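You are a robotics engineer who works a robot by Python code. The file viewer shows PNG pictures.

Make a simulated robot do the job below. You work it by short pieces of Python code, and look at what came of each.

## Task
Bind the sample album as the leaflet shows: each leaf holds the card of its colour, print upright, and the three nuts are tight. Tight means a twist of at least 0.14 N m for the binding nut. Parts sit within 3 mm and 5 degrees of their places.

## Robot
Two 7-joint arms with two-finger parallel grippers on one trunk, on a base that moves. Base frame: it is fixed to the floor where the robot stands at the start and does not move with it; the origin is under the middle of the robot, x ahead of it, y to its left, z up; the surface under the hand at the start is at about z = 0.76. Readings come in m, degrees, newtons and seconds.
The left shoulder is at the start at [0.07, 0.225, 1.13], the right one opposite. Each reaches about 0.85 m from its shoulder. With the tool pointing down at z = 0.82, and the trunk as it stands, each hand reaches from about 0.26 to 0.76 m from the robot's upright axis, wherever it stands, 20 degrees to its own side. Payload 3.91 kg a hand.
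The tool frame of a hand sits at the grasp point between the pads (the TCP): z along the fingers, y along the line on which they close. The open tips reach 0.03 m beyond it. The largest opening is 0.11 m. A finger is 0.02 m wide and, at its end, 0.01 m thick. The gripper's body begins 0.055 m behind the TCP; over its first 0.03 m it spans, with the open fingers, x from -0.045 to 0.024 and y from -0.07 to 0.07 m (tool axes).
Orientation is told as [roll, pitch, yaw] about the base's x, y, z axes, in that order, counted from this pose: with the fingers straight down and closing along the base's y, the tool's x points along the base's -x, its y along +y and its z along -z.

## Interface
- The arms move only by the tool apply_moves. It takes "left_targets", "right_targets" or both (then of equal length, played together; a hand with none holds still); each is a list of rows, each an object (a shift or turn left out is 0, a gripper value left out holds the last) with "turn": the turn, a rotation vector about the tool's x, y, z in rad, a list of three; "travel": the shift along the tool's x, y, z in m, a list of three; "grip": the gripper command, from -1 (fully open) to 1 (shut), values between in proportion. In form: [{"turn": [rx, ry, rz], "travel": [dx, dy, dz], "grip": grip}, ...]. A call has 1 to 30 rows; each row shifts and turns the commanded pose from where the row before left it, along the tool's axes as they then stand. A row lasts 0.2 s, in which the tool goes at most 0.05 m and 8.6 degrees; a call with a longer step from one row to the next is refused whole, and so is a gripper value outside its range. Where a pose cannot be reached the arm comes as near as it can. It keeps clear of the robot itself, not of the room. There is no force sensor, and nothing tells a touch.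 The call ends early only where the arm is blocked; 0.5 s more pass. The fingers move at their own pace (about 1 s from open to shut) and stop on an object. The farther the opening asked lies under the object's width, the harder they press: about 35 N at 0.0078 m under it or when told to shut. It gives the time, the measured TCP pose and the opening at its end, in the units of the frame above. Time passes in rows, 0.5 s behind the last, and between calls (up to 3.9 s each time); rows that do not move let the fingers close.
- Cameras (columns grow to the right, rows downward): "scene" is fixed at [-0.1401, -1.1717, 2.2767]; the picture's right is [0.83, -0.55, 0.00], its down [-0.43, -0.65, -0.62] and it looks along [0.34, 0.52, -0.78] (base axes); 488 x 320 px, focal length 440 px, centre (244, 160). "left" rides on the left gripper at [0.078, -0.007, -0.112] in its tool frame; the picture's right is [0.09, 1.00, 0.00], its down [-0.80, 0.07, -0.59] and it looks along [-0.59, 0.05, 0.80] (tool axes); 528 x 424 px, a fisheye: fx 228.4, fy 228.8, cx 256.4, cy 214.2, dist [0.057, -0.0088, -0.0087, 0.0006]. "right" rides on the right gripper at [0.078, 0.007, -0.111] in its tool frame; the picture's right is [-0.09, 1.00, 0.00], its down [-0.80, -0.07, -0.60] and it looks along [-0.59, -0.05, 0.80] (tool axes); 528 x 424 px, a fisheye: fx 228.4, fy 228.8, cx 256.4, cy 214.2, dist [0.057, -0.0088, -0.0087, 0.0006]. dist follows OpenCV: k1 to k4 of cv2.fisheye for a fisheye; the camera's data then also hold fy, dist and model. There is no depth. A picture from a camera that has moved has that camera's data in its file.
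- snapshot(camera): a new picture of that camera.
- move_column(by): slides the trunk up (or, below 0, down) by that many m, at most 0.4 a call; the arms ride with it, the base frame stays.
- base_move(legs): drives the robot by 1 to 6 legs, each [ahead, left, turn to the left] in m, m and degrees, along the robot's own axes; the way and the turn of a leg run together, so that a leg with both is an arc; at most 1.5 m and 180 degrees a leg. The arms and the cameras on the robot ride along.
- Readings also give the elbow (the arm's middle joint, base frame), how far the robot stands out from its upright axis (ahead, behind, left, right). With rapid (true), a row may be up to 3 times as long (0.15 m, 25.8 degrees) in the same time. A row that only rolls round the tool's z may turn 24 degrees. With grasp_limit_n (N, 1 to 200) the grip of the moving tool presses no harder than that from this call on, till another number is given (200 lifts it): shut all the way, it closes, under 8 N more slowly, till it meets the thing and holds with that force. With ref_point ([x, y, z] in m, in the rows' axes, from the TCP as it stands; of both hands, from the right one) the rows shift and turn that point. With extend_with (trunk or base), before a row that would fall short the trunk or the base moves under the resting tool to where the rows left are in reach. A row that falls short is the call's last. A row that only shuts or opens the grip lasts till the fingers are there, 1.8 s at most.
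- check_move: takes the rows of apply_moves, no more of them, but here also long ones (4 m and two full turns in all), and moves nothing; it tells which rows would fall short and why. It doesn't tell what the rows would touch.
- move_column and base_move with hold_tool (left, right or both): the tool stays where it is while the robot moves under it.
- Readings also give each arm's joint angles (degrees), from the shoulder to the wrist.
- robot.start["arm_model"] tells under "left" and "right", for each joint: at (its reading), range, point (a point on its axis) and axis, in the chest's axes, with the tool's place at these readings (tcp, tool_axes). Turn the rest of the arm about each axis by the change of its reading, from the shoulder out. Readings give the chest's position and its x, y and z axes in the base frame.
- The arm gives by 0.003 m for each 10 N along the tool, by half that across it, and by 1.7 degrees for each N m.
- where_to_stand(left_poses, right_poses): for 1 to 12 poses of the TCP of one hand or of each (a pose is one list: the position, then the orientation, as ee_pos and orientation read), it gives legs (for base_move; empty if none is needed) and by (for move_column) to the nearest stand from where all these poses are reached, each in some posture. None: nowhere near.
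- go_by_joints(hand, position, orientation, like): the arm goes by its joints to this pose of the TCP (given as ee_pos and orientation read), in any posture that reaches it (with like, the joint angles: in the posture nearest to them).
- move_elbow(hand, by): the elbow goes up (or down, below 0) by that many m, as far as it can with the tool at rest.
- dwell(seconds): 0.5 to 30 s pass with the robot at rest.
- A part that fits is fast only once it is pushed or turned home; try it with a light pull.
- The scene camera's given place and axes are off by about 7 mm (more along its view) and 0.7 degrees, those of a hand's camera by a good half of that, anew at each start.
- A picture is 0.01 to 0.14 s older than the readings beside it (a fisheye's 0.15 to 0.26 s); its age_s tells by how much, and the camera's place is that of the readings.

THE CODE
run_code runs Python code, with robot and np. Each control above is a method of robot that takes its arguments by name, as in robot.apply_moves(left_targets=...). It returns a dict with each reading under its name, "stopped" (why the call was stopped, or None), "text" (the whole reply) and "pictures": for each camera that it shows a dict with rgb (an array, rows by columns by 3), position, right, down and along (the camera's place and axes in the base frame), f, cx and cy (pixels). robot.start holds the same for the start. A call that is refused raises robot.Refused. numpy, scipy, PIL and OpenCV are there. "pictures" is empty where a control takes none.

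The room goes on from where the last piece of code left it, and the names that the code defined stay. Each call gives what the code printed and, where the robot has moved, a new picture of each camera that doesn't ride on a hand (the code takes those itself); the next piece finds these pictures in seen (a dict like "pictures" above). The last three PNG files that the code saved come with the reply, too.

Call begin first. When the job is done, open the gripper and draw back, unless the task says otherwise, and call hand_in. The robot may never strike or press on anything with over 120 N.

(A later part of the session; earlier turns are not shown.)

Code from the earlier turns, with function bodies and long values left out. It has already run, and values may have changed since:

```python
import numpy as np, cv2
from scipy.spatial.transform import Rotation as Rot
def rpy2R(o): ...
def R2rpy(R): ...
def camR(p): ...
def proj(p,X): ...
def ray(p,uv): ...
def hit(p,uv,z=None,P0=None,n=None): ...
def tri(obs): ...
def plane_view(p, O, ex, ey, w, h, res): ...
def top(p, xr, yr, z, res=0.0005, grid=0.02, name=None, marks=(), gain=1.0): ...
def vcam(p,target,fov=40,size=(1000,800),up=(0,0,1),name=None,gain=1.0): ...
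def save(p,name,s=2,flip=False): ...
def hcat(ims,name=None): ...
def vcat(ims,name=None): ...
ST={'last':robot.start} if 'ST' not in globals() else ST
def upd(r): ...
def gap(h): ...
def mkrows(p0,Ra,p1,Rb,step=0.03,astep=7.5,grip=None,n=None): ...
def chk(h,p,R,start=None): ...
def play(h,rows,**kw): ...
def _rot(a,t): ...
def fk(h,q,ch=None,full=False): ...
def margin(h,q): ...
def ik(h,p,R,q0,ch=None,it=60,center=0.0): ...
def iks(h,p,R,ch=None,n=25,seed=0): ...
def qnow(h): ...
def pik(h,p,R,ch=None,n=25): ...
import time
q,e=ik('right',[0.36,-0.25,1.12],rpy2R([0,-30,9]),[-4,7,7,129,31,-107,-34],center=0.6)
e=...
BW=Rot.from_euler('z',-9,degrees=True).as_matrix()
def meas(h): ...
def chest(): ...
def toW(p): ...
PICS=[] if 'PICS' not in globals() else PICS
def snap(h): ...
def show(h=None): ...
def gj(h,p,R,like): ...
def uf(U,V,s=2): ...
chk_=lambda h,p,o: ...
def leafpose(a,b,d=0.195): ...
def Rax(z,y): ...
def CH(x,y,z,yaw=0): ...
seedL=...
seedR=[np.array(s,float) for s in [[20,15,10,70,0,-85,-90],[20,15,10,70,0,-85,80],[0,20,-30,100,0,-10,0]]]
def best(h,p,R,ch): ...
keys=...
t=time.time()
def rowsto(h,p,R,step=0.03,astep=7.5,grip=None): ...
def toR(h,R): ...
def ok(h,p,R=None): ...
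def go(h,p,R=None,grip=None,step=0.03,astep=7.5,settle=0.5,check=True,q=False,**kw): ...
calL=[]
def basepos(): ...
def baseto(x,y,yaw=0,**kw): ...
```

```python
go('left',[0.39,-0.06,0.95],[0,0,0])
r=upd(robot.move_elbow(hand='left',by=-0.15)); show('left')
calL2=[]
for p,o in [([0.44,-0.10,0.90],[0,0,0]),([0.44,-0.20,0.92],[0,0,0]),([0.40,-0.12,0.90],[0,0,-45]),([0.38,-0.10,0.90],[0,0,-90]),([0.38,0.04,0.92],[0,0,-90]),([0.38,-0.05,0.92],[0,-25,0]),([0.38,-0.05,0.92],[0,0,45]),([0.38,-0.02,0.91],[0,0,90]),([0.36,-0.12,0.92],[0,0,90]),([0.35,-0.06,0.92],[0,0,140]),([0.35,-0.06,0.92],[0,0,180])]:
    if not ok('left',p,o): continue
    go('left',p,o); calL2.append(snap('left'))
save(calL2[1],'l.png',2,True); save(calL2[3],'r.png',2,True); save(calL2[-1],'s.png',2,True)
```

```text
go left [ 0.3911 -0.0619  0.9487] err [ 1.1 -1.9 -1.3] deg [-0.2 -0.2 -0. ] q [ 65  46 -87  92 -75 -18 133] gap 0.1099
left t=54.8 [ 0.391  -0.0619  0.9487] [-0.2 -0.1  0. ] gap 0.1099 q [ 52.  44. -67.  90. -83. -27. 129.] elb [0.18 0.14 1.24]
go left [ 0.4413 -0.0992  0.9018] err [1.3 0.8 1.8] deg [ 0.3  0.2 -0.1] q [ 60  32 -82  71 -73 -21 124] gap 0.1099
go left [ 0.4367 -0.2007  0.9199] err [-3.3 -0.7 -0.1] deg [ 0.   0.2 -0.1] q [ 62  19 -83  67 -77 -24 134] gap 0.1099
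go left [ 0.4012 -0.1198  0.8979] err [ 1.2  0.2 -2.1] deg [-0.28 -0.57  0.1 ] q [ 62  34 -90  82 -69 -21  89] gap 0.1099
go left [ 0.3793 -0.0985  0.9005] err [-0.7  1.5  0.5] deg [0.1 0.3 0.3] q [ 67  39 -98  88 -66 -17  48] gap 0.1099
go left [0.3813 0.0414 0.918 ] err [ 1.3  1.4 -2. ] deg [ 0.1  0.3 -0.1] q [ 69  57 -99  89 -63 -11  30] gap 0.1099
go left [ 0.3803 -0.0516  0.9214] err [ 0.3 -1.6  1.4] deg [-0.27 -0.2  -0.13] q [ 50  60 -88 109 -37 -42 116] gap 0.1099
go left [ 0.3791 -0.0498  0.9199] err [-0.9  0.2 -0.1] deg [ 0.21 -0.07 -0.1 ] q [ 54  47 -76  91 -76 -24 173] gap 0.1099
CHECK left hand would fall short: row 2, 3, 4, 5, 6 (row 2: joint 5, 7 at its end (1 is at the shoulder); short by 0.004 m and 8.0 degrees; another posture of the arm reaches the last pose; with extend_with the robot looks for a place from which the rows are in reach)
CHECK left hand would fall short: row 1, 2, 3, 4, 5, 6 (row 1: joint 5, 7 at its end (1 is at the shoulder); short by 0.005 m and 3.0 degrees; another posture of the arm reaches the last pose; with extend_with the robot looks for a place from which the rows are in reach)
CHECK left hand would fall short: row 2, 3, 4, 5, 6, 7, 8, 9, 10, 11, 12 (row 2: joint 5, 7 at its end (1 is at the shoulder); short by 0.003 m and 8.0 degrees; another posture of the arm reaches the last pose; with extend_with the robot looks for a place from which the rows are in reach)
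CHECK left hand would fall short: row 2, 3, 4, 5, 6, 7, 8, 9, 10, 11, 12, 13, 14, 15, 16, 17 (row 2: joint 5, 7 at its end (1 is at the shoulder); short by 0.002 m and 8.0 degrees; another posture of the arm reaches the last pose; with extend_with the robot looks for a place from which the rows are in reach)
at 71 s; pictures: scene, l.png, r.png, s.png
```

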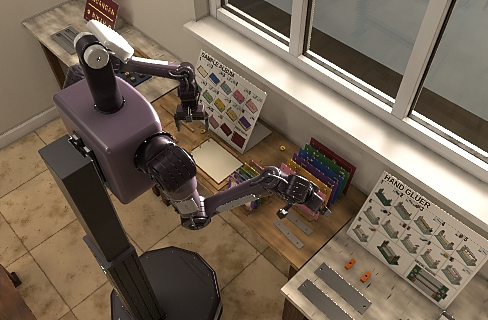

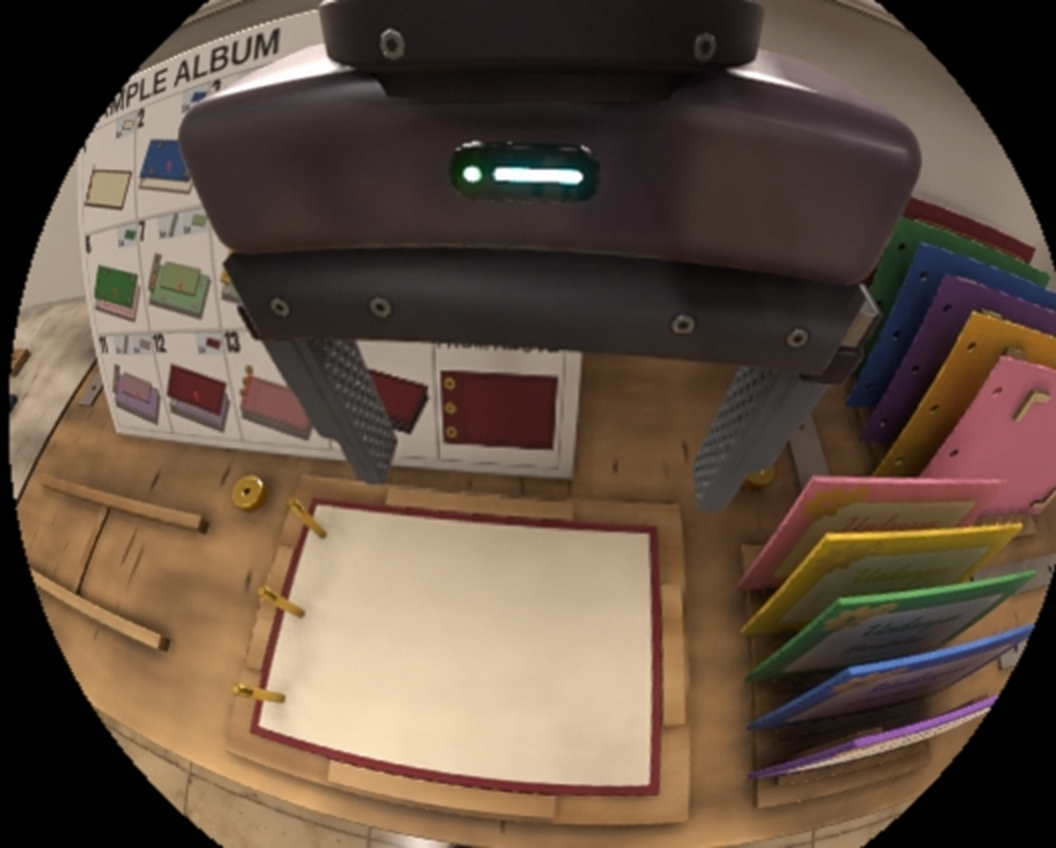

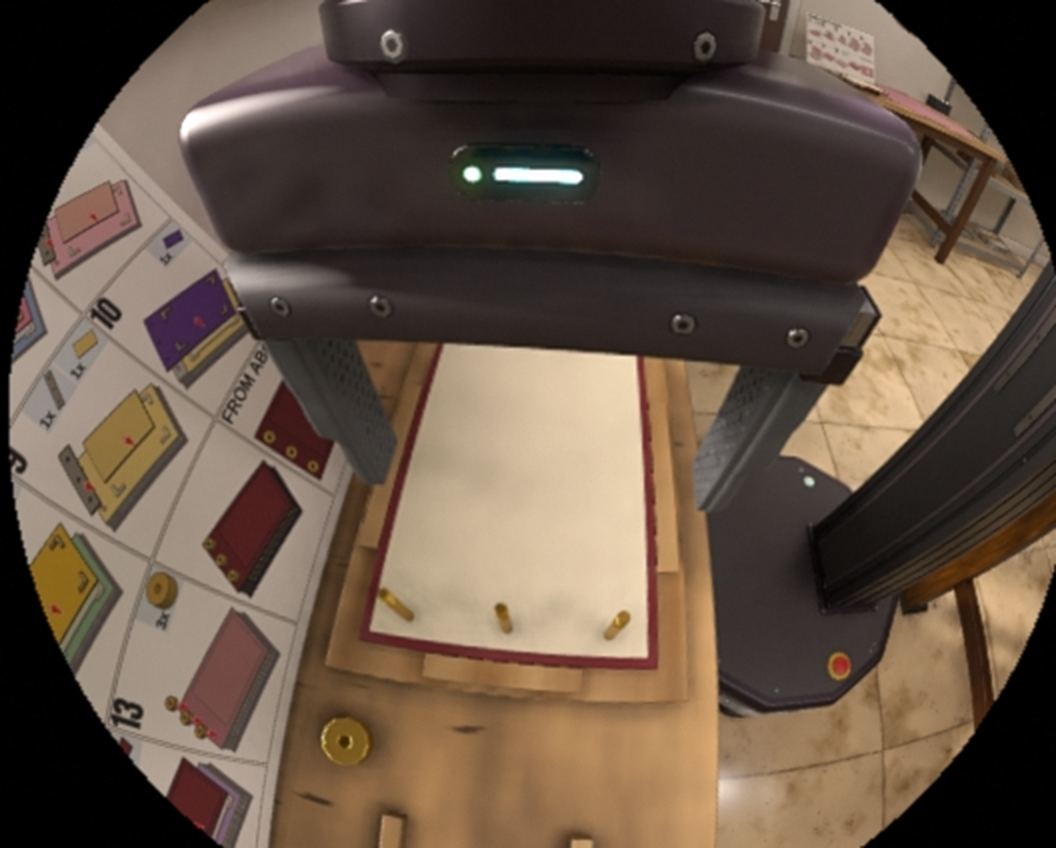

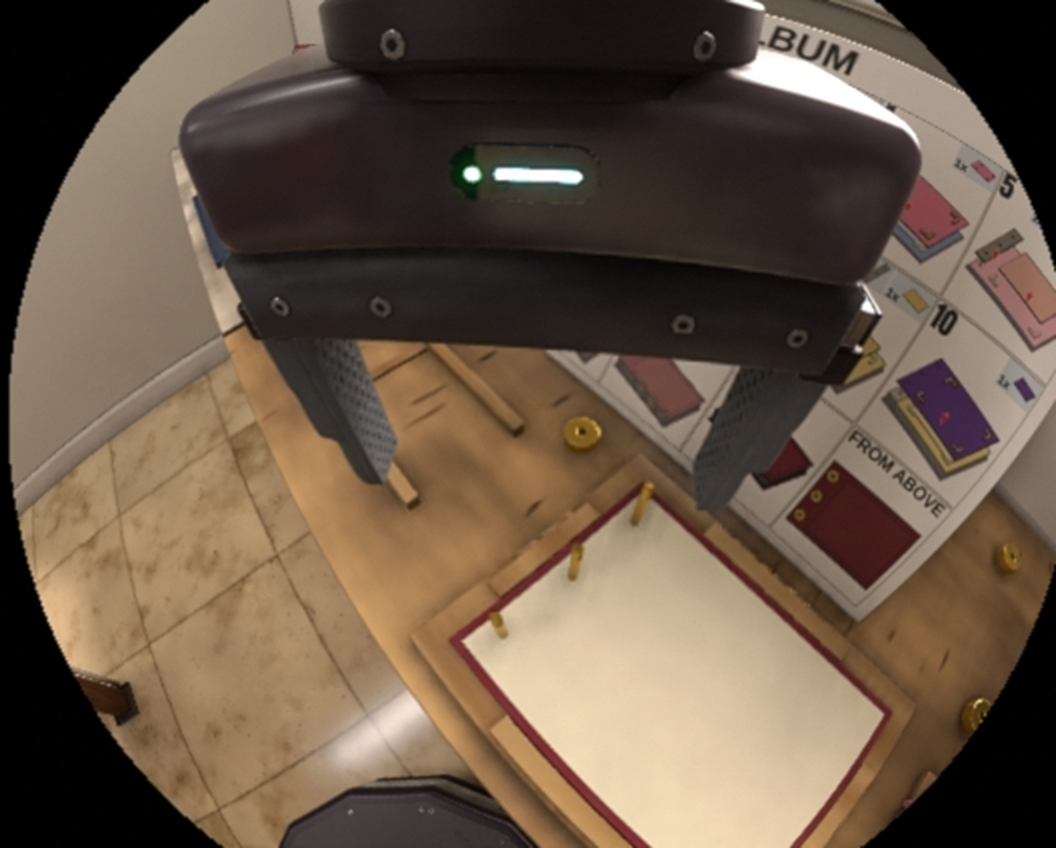

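```python
go('left',[0.38,-0.05,0.92],[0,0,-60])
for p,o in [([0.36,-0.06,0.92],[0,0,-135]),([0.35,-0.08,0.92],[0,0,-180]),([0.35,-0.08,0.92],[0,0,-225]),([0.37,-0.08,0.92],[0,0,-270])]:
    if not ok('left',p,o): continue
    go('left',p,o); calL2.append(snap('left'))
go('left',[0.35,0.0,0.95],[0,0,-180]); go('left',[0.33,0.15,1.0],[0,0,-90])
calR=[]
for p,o in [([0.40,-0.62,1.0],[0,-20,0]),([0.36,-0.42,0.98],[0,-30,0]),([0.40,-0.30,0.96],[0,0,0]),([0.44,-0.20,0.92],[0,0,0]),([0.40,-0.15,0.91],[0,0,45]),([0.38,-0.08,0.91],[0,0,90]),([0.37,-0.20,0.92],[0,0,90]),([0.36,-0.10,0.92],[0,0,135]),([0.35,-0.12,0.92],[0,0,180]),([0.35,-0.16,0.92],[0,0,225])]:
    if not ok('right',p,o): continue
    go('right',p,o); calR.append(snap('right'))
save(calR[0],'l.png',2,True); save(calR[1],'r.png',2,True); save(calR[2],'s.png',2,True)
```

```text
go left [ 0.3794 -0.0502  0.9207] err [-0.6 -0.2  0.7] deg [-0.15  0.26  0.3 ] q [ 63  47 -90  91 -70 -18  71] gap 0.1099
go left [ 0.3611 -0.0607  0.9194] err [ 1.1 -0.7 -0.6] deg [ 0.14 -0.   -0.3 ] q [  70   47 -101   96  -65  -16    2] gap 0.1099
go left [ 0.3508 -0.0808  0.9199] err [ 0.8 -0.8 -0.1] deg [ 0.1 -0.2  0.1] q [  75   45 -108  100  -63  -16  -37] gap 0.1099
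go left [ 0.3499 -0.0801  0.9196] err [-0.1 -0.1 -0.4] deg [-0.28 -0.28 -0.  ] q [  79   44 -115  100  -59  -13  -81] gap 0.1099
go left [ 0.3704 -0.079   0.9199] err [ 0.4  1.  -0.1] deg [0.3 0.1 0.1] q [  85   39 -122   96  -56   -8 -124] gap 0.1099
go left [ 0.3495 -0.0001  0.9512] err [-0.5 -0.1  1.2] deg [ 0.2  0.1 -0.4] q [  80   58 -110  103  -63  -11  -47] gap 0.1099
go left [0.3312 0.1494 0.9962] err [ 1.2 -0.6 -3.8] deg [-0.4  0.  -0.1] q [ 77  80 -98 100 -69  -6  20] gap 0.1099
go right [ 0.3995 -0.6233  1.0018] err [-0.5 -3.3  1.8] deg [-0.  -0.2 -0.1] q [  2  -3  13 110  44 -92 -58] gap 0.11
go right [ 0.361  -0.4201  0.9811] err [ 1.  -0.1  1.1] deg [-0.17  0.4   0.1 ] q [-16  -8 -23 118  59 -65 -45] gap 0.11
go right [ 0.401  -0.3001  0.9565] err [ 1.  -0.1 -3.5] deg [ 0.2 -0.3 -0.1] q [  12   -5  -29   89    7 -102   22] gap 0.11
CHECK right hand would fall short: row 1, 2, 3 (row 1: the arm would meet the robot's body; short by 0.009 m and 0.0 degrees; another posture of the arm reaches the last pose; with extend_with the robot looks for a place from which the rows are in reach)
CHECK right hand would fall short: row 2, 3, 4, 5, 6 (row 2: the arm would meet the robot's body; short by 0.021 m and 6.0 degrees; the last pose is in reach with the trunk moved by -0.05 m; with extend_with the robot looks for a place from which the rows are in reach)
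CHECK right hand would fall short: row 2, 3, 4, 5, 6, 7, 8, 9, 10, 11, 12 (row 2: the arm would meet the robot's body; short by 0.019 m and 8.0 degrees; no clear posture reaches the last pose from here; it does with the base 0.0 m ahead and 0.1 to the left; it does with the tool turned by [30.0, 5.0, 0.0] degrees about the base axes; with extend_with the robot looks for a place from which the rows are in reach)
CHECK right hand would fall short: row 2, 3, 4, 5, 6, 7, 8, 9, 10, 11, 12 (row 2: the arm would meet the robot's body; short by 0.003 m and 3.0 degrees; another posture of the arm reaches the last pose; with extend_with the robot looks for a place from which the rows are in reach)
CHECK right hand would fall short: row 2, 3, 4, 5, 6, 7, 8, 9, 10, 11, 12, 13, 14, 15, 16, 17 (row 2: the arm would meet the robot's body; short by 0.011 m and 7.0 degrees; no clear posture reaches the last pose from here; it does with the base 0.071 m ahead and 0.071 to the left; it does with the tool turned by [12.0, -9.0, 0.0] degrees about the base axes; with extend_with the robot looks for a place from which the rows are in reach)
CHECK right hand would fall short: row 8, 9, 10, 11, 12, 23 (row 8: the arm would meet the robot's body; short by 0.008 m and 8.0 degrees; the last pose is in reach with the trunk moved by -0.05 m; with extend_with the robot looks for a place from which the rows are in reach)
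CHECK right hand would fall short: row 8, 9, 10, 11, 12 (row 8: the arm would meet the robot's body; short by 0.009 m and 8.0 degrees; another posture of the arm reaches the last pose; with extend_with the robot looks for a place from which the rows are in reach)
at 102 s; pictures: scene, l.png, r.png, s.png
```

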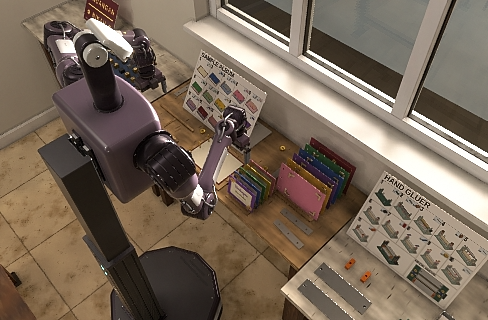

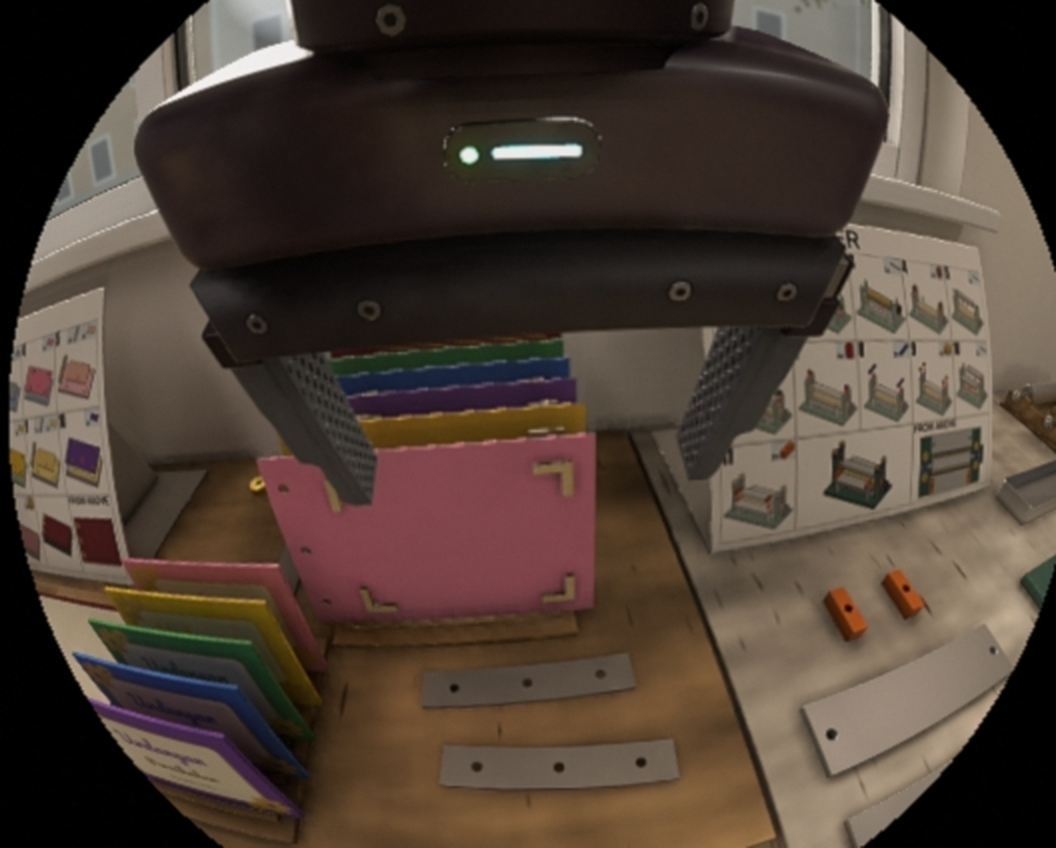

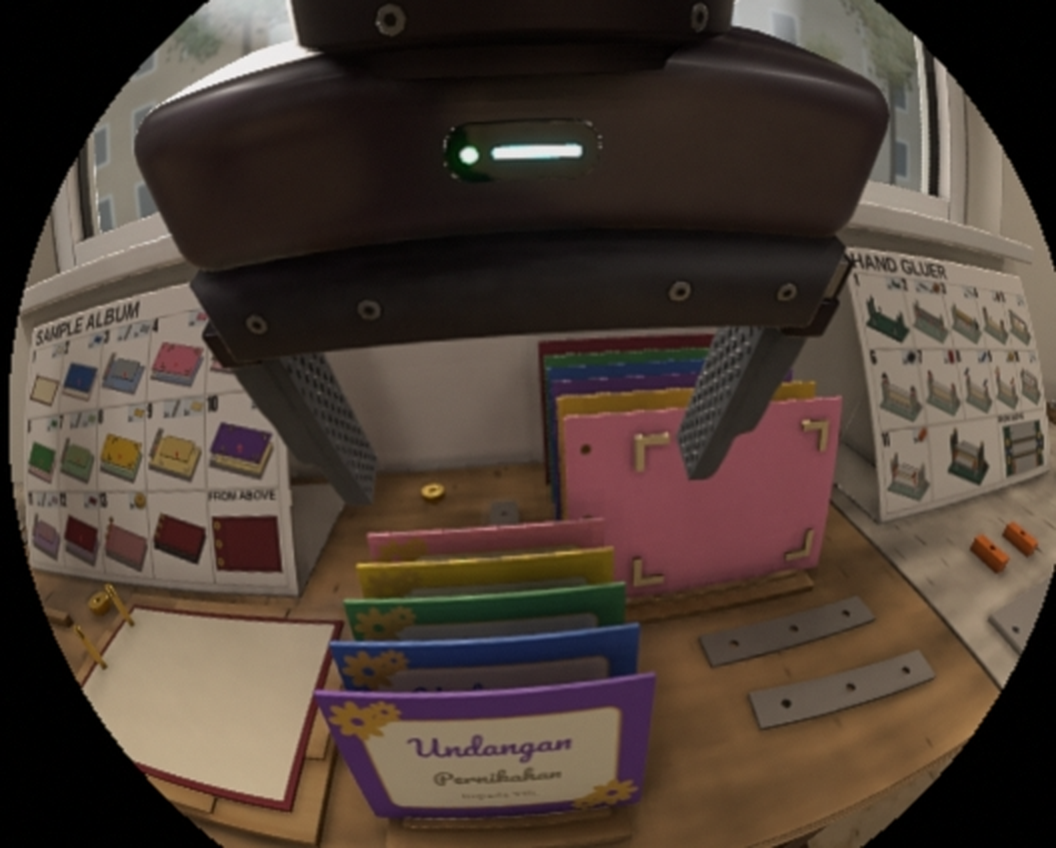

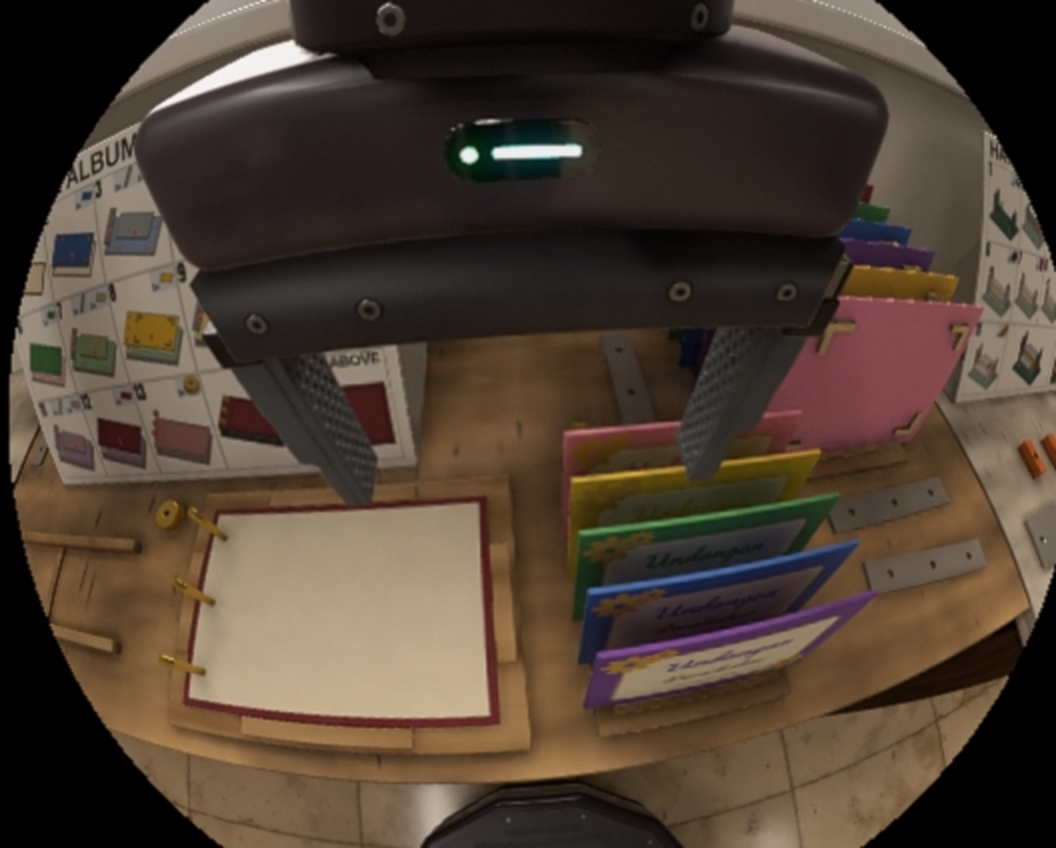

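```python
go('right',[0.38,-0.36,0.98],[0,0,45])
for i in range(2):
    r=upd(robot.move_elbow(hand='right',by=0.12)); print(r['stopped']); show('right')
for p,o in [([0.42,-0.22,0.93],[0,0,20]),([0.40,-0.17,0.91],[0,0,45]),([0.38,-0.12,0.91],[0,0,90]),([0.37,-0.20,0.92],[0,0,90]),([0.36,-0.14,0.92],[0,0,135]),([0.35,-0.14,0.92],[0,0,180]),([0.35,-0.16,0.92],[0,0,225]),([0.36,-0.18,0.92],[0,0,270])]:
    if not ok('right',p,o): continue
    go('right',p,o); calR.append(snap('right'))
save(calR[-4],'l.png',2,True); save(calR[-3],'r.png',2,True); save(calR[-1],'s.png',2,True)
```

```text
CHECK right hand would fall short: row 2, 3, 4, 5, 6 (row 2: the arm would meet the robot's body; short by 0.011 m and 8.0 degrees; another posture of the arm reaches the last pose; with extend_with the robot looks for a place from which the rows are in reach)
Traceback (most recent call last):
  File "code19", line 2, in <module>
    go('right',[0.38,-0.36,0.98],[0,0,45])
    ~~^^^^^^^^^^^^^^^^^^^^^^^^^^^^^^^^^^^^
  File "code15", line 15, in go
    if check and not ok(h,p,R): raise RuntimeError('not reachable')
                                ^^^^^^^^^^^^^^^^^^^^^^^^^^^^^^^^^^^
RuntimeError: not reachable
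at 102 s; pictures: scene
```

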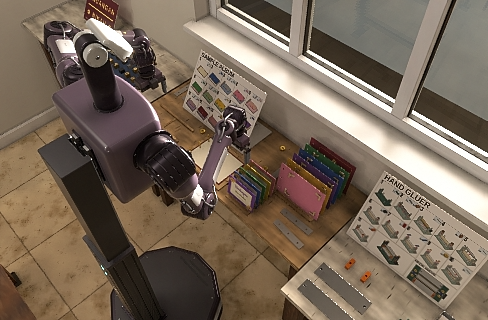

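```python
for i in range(2):
    r=upd(robot.move_elbow(hand='right',by=0.10)); print(r['stopped']); show('right')
for p,o in [([0.42,-0.22,0.93],[0,0,20]),([0.40,-0.17,0.91],[0,0,45]),([0.38,-0.12,0.91],[0,0,90]),([0.37,-0.20,0.92],[0,0,90]),([0.36,-0.14,0.92],[0,0,135]),([0.35,-0.14,0.92],[0,0,180]),([0.35,-0.16,0.92],[0,0,225]),([0.36,-0.18,0.92],[0,0,270])]:
    if not ok('right',p,o): continue
    go('right',p,o); calR.append(snap('right'))
save(calR[-4],'l.png',2,True); save(calR[-3],'r.png',2,True); save(calR[-1],'s.png',2,True)
```

```text
None
right t=102.0 [ 0.4008 -0.3004  0.9563] [ 0.2 -0.3 -0.1] gap 0.11 q [  12.   -5.  -29.   89.    7. -102.   22.] elb [ 0.08 -0.47  1.09]
None
right t=102.5 [ 0.4008 -0.3004  0.9565] [ 0.2 -0.3 -0.1] gap 0.11 q [  12.   -5.  -29.   89.    7. -102.   22.] elb [ 0.08 -0.47  1.09]
CHECK right hand would fall short: row 2, 3 (row 2: the arm would meet the robot's body; short by 0.029 m and 7.0 degrees; another posture of the arm reaches the last pose; with extend_with the robot looks for a place from which the rows are in reach)
CHECK right hand would fall short: row 2, 3, 4, 5, 6 (row 2: the arm would meet the robot's body; short by 0.023 m and 8.0 degrees; another posture of the arm reaches the last pose; with extend_with the robot looks for a place from which the rows are in reach)
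CHECK right hand would fall short: row 2, 3, 4, 5, 6, 7, 8, 9, 10, 11, 12 (row 2: the arm would meet the robot's body; short by 0.008 m and 4.0 degrees; the last pose is in reach with the trunk moved by -0.1 m; with extend_with the robot looks for a place from which the rows are in reach)
CHECK right hand would fall short: row 2, 3, 4, 5, 6, 7, 8, 9, 10, 11, 12 (row 2: the arm would meet the robot's body; short by 0.003 m and 3.0 degrees; another posture of the arm reaches the last pose; with extend_with the robot looks for a place from which the rows are in reach)
CHECK right hand would fall short: row 2, 3, 4, 5, 6, 7, 8, 9, 10, 11, 12, 13, 14, 15, 16, 17 (row 2: the arm would meet the robot's body; short by 0.004 m and 3.0 degrees; another posture of the arm reaches the last pose; with extend_with the robot looks for a place from which the rows are in reach)
CHECK right hand would fall short: row 9, 10, 11, 12, 15 (row 9: the arm would meet the robot's body; short by 0.008 m and 8.0 degrees; another posture of the arm reaches the last pose; with extend_with the robot looks for a place from which the rows are in reach)
CHECK right hand would fall short: row 8, 9, 10, 11, 12 (row 8: the arm would meet the robot's body; short by 0.009 m and 8.0 degrees; another posture of the arm reaches the last pose; with extend_with the robot looks for a place from which the rows are in reach)
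CHECK right hand would fall short: row 6, 7, 8, 9, 10, 12 (row 6: the arm would meet the robot's body; short by 0.006 m and 4.0 degrees; the last pose is in reach with the trunk moved by -0.15 m; with extend_with the robot looks for a place from which the rows are in reach)
Traceback (most recent call last):
  File "code20", line 7, in <module>
    save(calR[-4],'l.png',2,True); save(calR[-3],'r.png',2,True); save(calR[-1],'s.png',2,True)
         ~~~~^^^^
IndexError: list index out of range
at 103 s; pictures: scene
```

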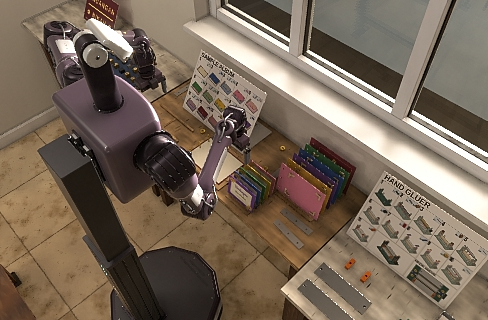

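```python
go('right',[0.33,-0.50,1.07],[0,0,0])
q,e=ik('right',[0.33,-0.50,1.07],rpy2R([0,0,90]),[70,50,-95,100,-68,-15,40],center=0.6); print(q,e)
gj('right',[0.33,-0.50,1.07],rpy2R([0,0,90]),q); upd(robot.dwell(seconds=0.5)); show()
for p,o in [([0.42,-0.22,0.95],[0,0,20]),([0.40,-0.17,0.91],[0,0,45]),([0.38,-0.12,0.91],[0,0,90]),([0.37,-0.20,0.92],[0,0,90]),([0.36,-0.14,0.92],[0,0,135]),([0.35,-0.14,0.92],[0,0,180]),([0.35,-0.16,0.92],[0,0,225]),([0.36,-0.18,0.92],[0,0,270])]:
    if not ok('right',p,o): continue
    go('right',p,o); calR.append(snap('right'))
save(calR[-3],'r.png',2,True); save(calR[-1],'s.png',2,True)
```

```text
CHECK right hand would fall short: row 2, 3, 4, 5, 6, 7 (row 2: the arm would meet the robot's body; short by 0.01 m and 0.0 degrees; another posture of the arm reaches the last pose; with extend_with the robot looks for a place from which the rows are in reach)
Traceback (most recent call last):
  File "code21", line 2, in <module>
    go('right',[0.33,-0.50,1.07],[0,0,0])
    ~~^^^^^^^^^^^^^^^^^^^^^^^^^^^^^^^^^^^
  File "code15", line 15, in go
    if check and not ok(h,p,R): raise RuntimeError('not reachable')
                                ^^^^^^^^^^^^^^^^^^^^^^^^^^^^^^^^^^^
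RuntimeError: not reachable
at 103 s; pictures: scene
```

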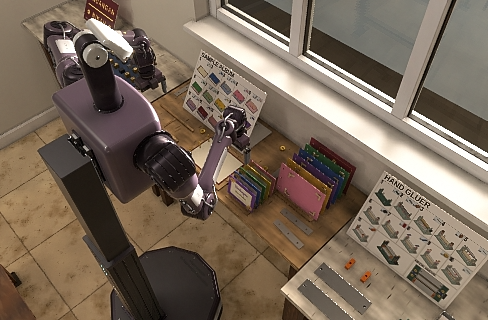

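```python
p,Rr=meas('right')
for d,o in [([0,-0.1,0],[0,0,0]),([0,0,0.1],[0,0,0]),([0.06,0,0.06],[0,0,0]),([0,-0.15,0.03],[0,0,0]),([0,-0.15,0.1],[0,-25,0]),([0,0,0.08],[0,-25,0]),([0,0,0.08],[25,0,0]),([0,0,0.08],[-25,0,0])]:
    print(d,o,ok('right',p+d,o))
```

```text
CHECK right hand would fall short: row 3 (row 3: the arm would meet the robot's body; short by 0.011 m and 0.0 degrees; another posture of the arm reaches the last pose; with extend_with the robot looks for a place from which the rows are in reach)
[0, -0.1, 0] [0, 0, 0] False
CHECK right hand would fall short: row 2, 3 (row 2: the arm would meet the robot's body; short by 0.02 m and 0.0 degrees; another posture of the arm reaches the last pose; with extend_with the robot looks for a place from which the rows are in reach)
[0, 0, 0.1] [0, 0, 0] False
CHECK right hand would fall short: row 2, 3 (row 2: the arm would meet the robot's body; short by 0.024 m and 0.0 degrees; another posture of the arm reaches the last pose; with extend_with the robot looks for a place from which the rows are in reach)
[0.06, 0, 0.06] [0, 0, 0] False
CHECK right hand would fall short: row 3, 4 (row 3: the arm would meet the robot's body; short by 0.037 m and 0.0 degrees; another posture of the arm reaches the last pose; with extend_with the robot looks for a place from which the rows are in reach)
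[0, -0.15, 0.03] [0, 0, 0] False
[0, -0.15, 0.1] [0, -25, 0] True
[0, 0, 0.08] [0, -25, 0] True
CHECK right hand would fall short: row 1, 2, 3, 4 (row 1: the arm would meet the robot's body; short by 0.019 m and 6.0 degrees; another posture of the arm reaches the last pose; with extend_with the robot looks for a place from which the rows are in reach)
[0, 0, 0.08] [25, 0, 0] False
CHECK right hand would fall short: row 3, 4 (row 3: joint 6 at its end (1 is at the shoulder); short by 0.012 m and 4.0 degrees; another posture of the arm reaches the last pose; with extend_with the robot looks for a place from which the rows are in reach)
[0, 0, 0.08] [-25, 0, 0] False
at 103 s; pictures: scene
```

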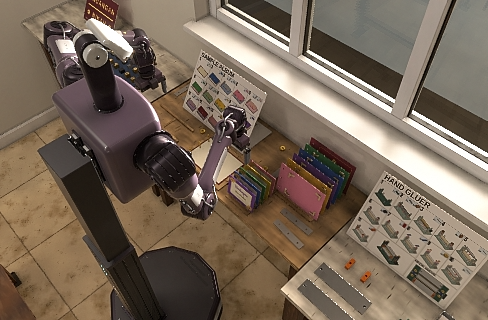

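```python
go('right',p+[0,-0.15,0.11],[0,-28,0])
q,e=ik('right',[0.33,-0.50,1.07],rpy2R([0,0,90]),[70,50,-95,100,-68,-15,40],center=0.6); print(q,e)
gj('right',[0.33,-0.50,1.07],rpy2R([0,0,90]),q); upd(robot.dwell(seconds=0.5)); show()
for p,o in [([0.42,-0.22,0.95],[0,0,20]),([0.40,-0.17,0.91],[0,0,45]),([0.38,-0.12,0.91],[0,0,90]),([0.37,-0.20,0.92],[0,0,90]),([0.36,-0.14,0.92],[0,0,135]),([0.35,-0.14,0.92],[0,0,180]),([0.35,-0.16,0.92],[0,0,225]),([0.36,-0.18,0.92],[0,0,270])]:
    if not ok('right',p,o): continue
    go('right',p,o); calR.append(snap('right'))
save(calR[-3],'r.png',2,True); save(calR[-1],'s.png',2,True)
```

```text
go right [ 0.3986 -0.4516  1.0679] err [-2.3 -1.2  1.4] deg [-0.18  0.1   0.21] q [ -5   9 -14 126   5 -92  11] gap 0.11
[ 105.6605   53.2157 -118.8102  118.9568  -71.2826    0.6273   63.3426] 3.712228000514362e-16
left t=110.4 [0.3315 0.1486 0.9963] [  0.   -0.4 -90. ] gap 0.1099 q [  81.   80. -102.  100.  -69.   -5.   20.] elb [0.07 0.24 1.36]
right t=110.4 [ 0.3304 -0.5024  1.0707] [-0.  -0.2 90.1] gap 0.11 q [ 102.   55. -114.  120.  -74.   -1.   63.] elb [ 0.19 -0.74  1.41]
go right [ 0.4192 -0.2173  0.948 ] err [-0.8  2.7 -2. ] deg [-0.48  0.15  0.  ] q [  77   -6 -106   58  -71   -3  135] gap 0.11
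go right [ 0.4016 -0.1683  0.9113] err [1.6 1.7 1.3] deg [ 0.21 -0.21 -0.  ] q [  74  -17 -114   46  -65    1  112] gap 0.11
CHECK right hand would fall short: row 3, 4, 5, 6 (row 3: the arm would meet the robot's body; short by 0.004 m and 4.0 degrees; the last pose is in reach with the trunk moved by -0.1 m; with extend_with the robot looks for a place from which the rows are in reach)
go right [ 0.3685 -0.2013  0.9189] err [-1.5 -1.3 -1.1] deg [ 0.1 -0.  -0.2] q [  82   -9 -122   68  -58    4   81] gap 0.11
go right [ 0.3598 -0.1403  0.92  ] err [-0.2 -0.3  0. ] deg [-0.14  0.57  0.1 ] q [  78  -20 -119   53  -64    5   32] gap 0.11
go right [ 0.351  -0.1413  0.9196] err [ 1.  -1.3 -0.4] deg [-0.1 -0.3  0.2] q [  79  -19 -119   58  -63    3   -9] gap 0.11
go right [ 0.3503 -0.1609  0.9204] err [ 0.3 -0.9  0.4] deg [ 0.21 -0.07 -0.2 ] q [  81  -16 -121   64  -61    4  -52] gap 0.11
go right [ 0.359  -0.1798  0.9201] err [-1.   0.2  0.1] deg [0.1 0.1 0.1] q [  82  -13 -122   66  -59    4  -98] gap 0.11
at 128 s; pictures: scene, r.png, s.png
```

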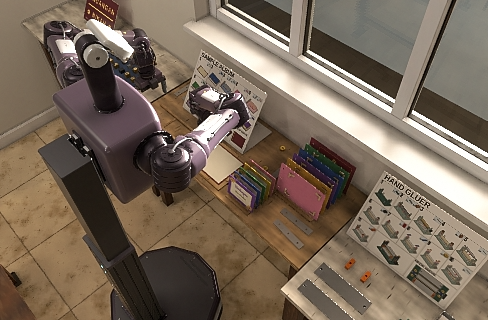

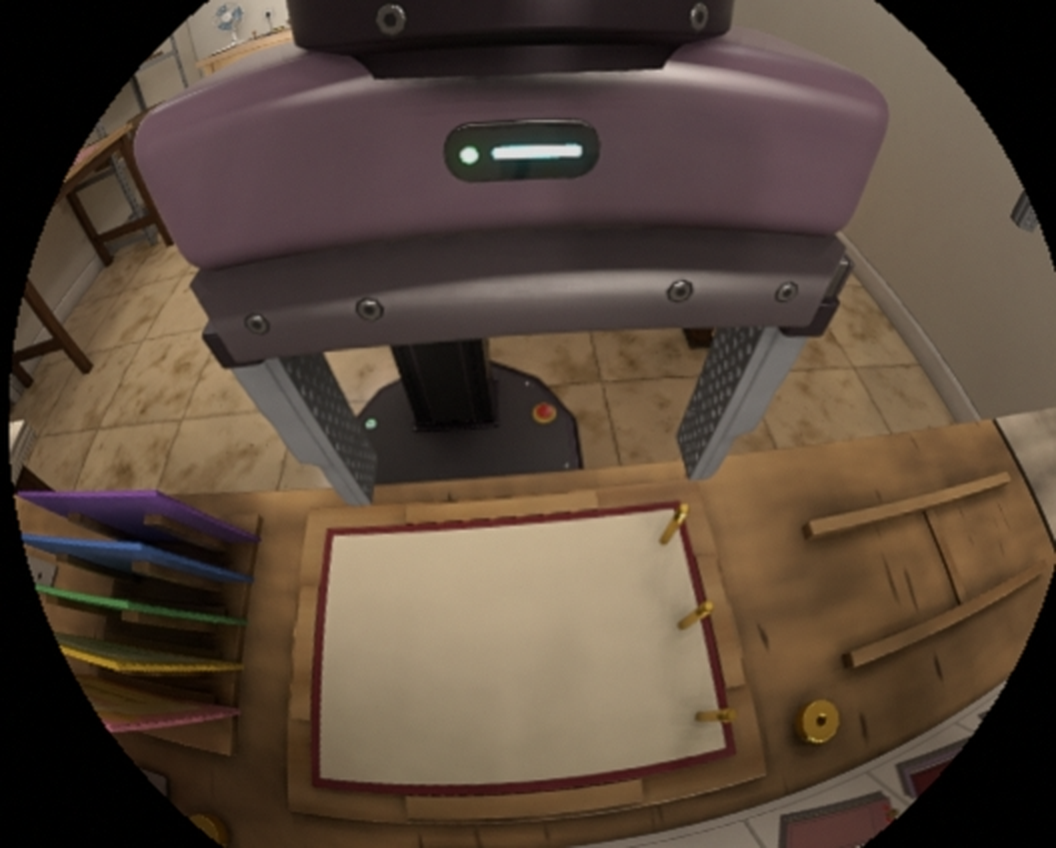

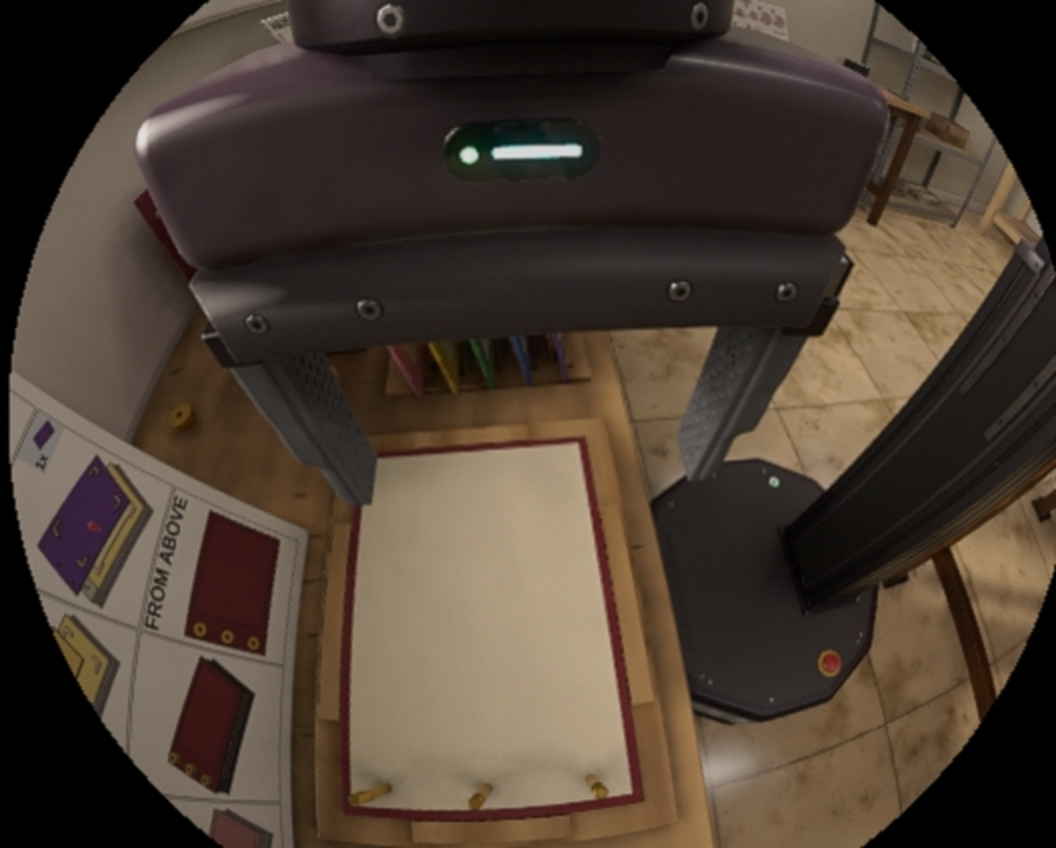

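```python
open('/workdir/cal.py','w').write('''
def gmask(h):
    m=np.ones((848,1056),np.uint8)*255
    if h=='left': poly=[(310,0),(780,0),(780,45),(935,140),(890,340),(850,395),(780,490),(715,525),(680,515),(682,460),(725,375),(370,355),(410,440),(395,495),(355,495),(225,320),(165,125),(310,35)]
    else: poly=[(280,0),(745,0),(745,25),(900,100),(865,290),(840,345),(765,440),(710,492),(675,490),(668,440),(705,340),(340,362),(390,455),(382,515),(340,512),(195,350),(125,135),(280,35)]
    cv2.fillPoly(m,[np.array(poly,np.int32)],0)
    m=cv2.resize(m[::-1,::-1].copy(),(528,424),interpolation=cv2.INTER_AREA)>250
    yy,xx=np.mgrid[:424,:528]; m&=(np.hypot(xx-256.4,yy-214.2)<250)
    m[:3]=0;m[-3:]=0;m[:,:3]=0;m[:,-3:]=0
    return m
GM={h:gmask(h) for h in ['left','right']}
def vis(p,X):
    X=np.atleast_2d(X); uv=np.round(proj(p,X)).astype(int)
    o=(uv[:,0]>=0)&(uv[:,0]<528)&(uv[:,1]>=0)&(uv[:,1]<424)
    r=np.zeros(len(X),bool); r[o]=GM[p['h']][uv[o,1],uv[o,0]]; return r
def gray(im): return cv2.cvtColor(im,cv2.COLOR_RGB2GRAY).astype(np.float32)
def match(T,I):
    c=cv2.matchTemplate(I,T,cv2.TM_CCOEFF_NORMED); _,mx,_,(x,y)=cv2.minMaxLoc(c)
    if x in(0,c.shape[1]-1) or y in(0,c.shape[0]-1): return None,0
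    dx=0.5*(c[y,x-1]-c[y,x+1])/(c[y,x-1]-2*c[y,x]+c[y,x+1]); dy=0.5*(c[y-1,x]-c[y+1,x])/(c[y-1,x]-2*c[y,x]+c[y+1,x])
    return np.array([x+dx-(c.shape[1]-1)/2,y+dy-(c.shape[0]-1)/2]),mx
def adj(p,d):
    # d: shift (3) and turn (3) in the camera's own axes
    q=dict(p); Rc=camR(p); q['position']=p['position']+Rc.T@d[:3]
    Rn=(Rc.T@Rot.from_rotvec(d[3:]).as_matrix()).T; q['right'],q['down'],q['along']=Rn; return q
''')
exec(open('/workdir/cal.py').read())
MOUNT={}
for h in ['left','right']:
    ps_=[p for p in PICS if p['h']==h and p['id']>8]
    t=np.array([p['tcp'][1].T@(p['position']-p['tcp'][0]) for p in ps_]); Rm=Rot.from_matrix([p['tcp'][1].T@camR(p).T for p in ps_])
    MOUNT[h]=(np.median(t,0),Rm.mean().as_matrix()); print(h,np.median(t,0),t.std(0),np.degrees((Rm*Rm.mean().inv()).as_rotvec().std(0)))
views=calL+calL2+calR
print([(v['id'],v['h']) for v in views])
ims=[top(v,(0.28,0.51),(-0.31,0.05),0.77,0.0009,None) for v in views[1:]]
vcat([hcat(ims[i:i+4]) for i in range(0,len(ims),4)],'l.png');
```

```text
left [ 0.0781 -0.0072 -0.1118] [0.0008 0.0006 0.0006] [0.0793 0.0852 0.059 ]
right [ 0.0795  0.0068 -0.1126] [0.0011 0.0013 0.001 ] [0.0823 0.0731 0.0759]
[(10, 'left'), (11, 'left'), (12, 'left'), (13, 'left'), (14, 'left'), (15, 'left'), (16, 'left'), (17, 'left'), (18, 'left'), (19, 'left'), (20, 'left'), (21, 'left'), (22, 'left'), (23, 'right'), (24, 'right'), (25, 'right'), (26, 'right'), (27, 'right'), (28, 'right'), (29, 'right'), (30, 'right'), (31, 'right'), (32, 'right')]
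at 128 s; pictures: l.png
```

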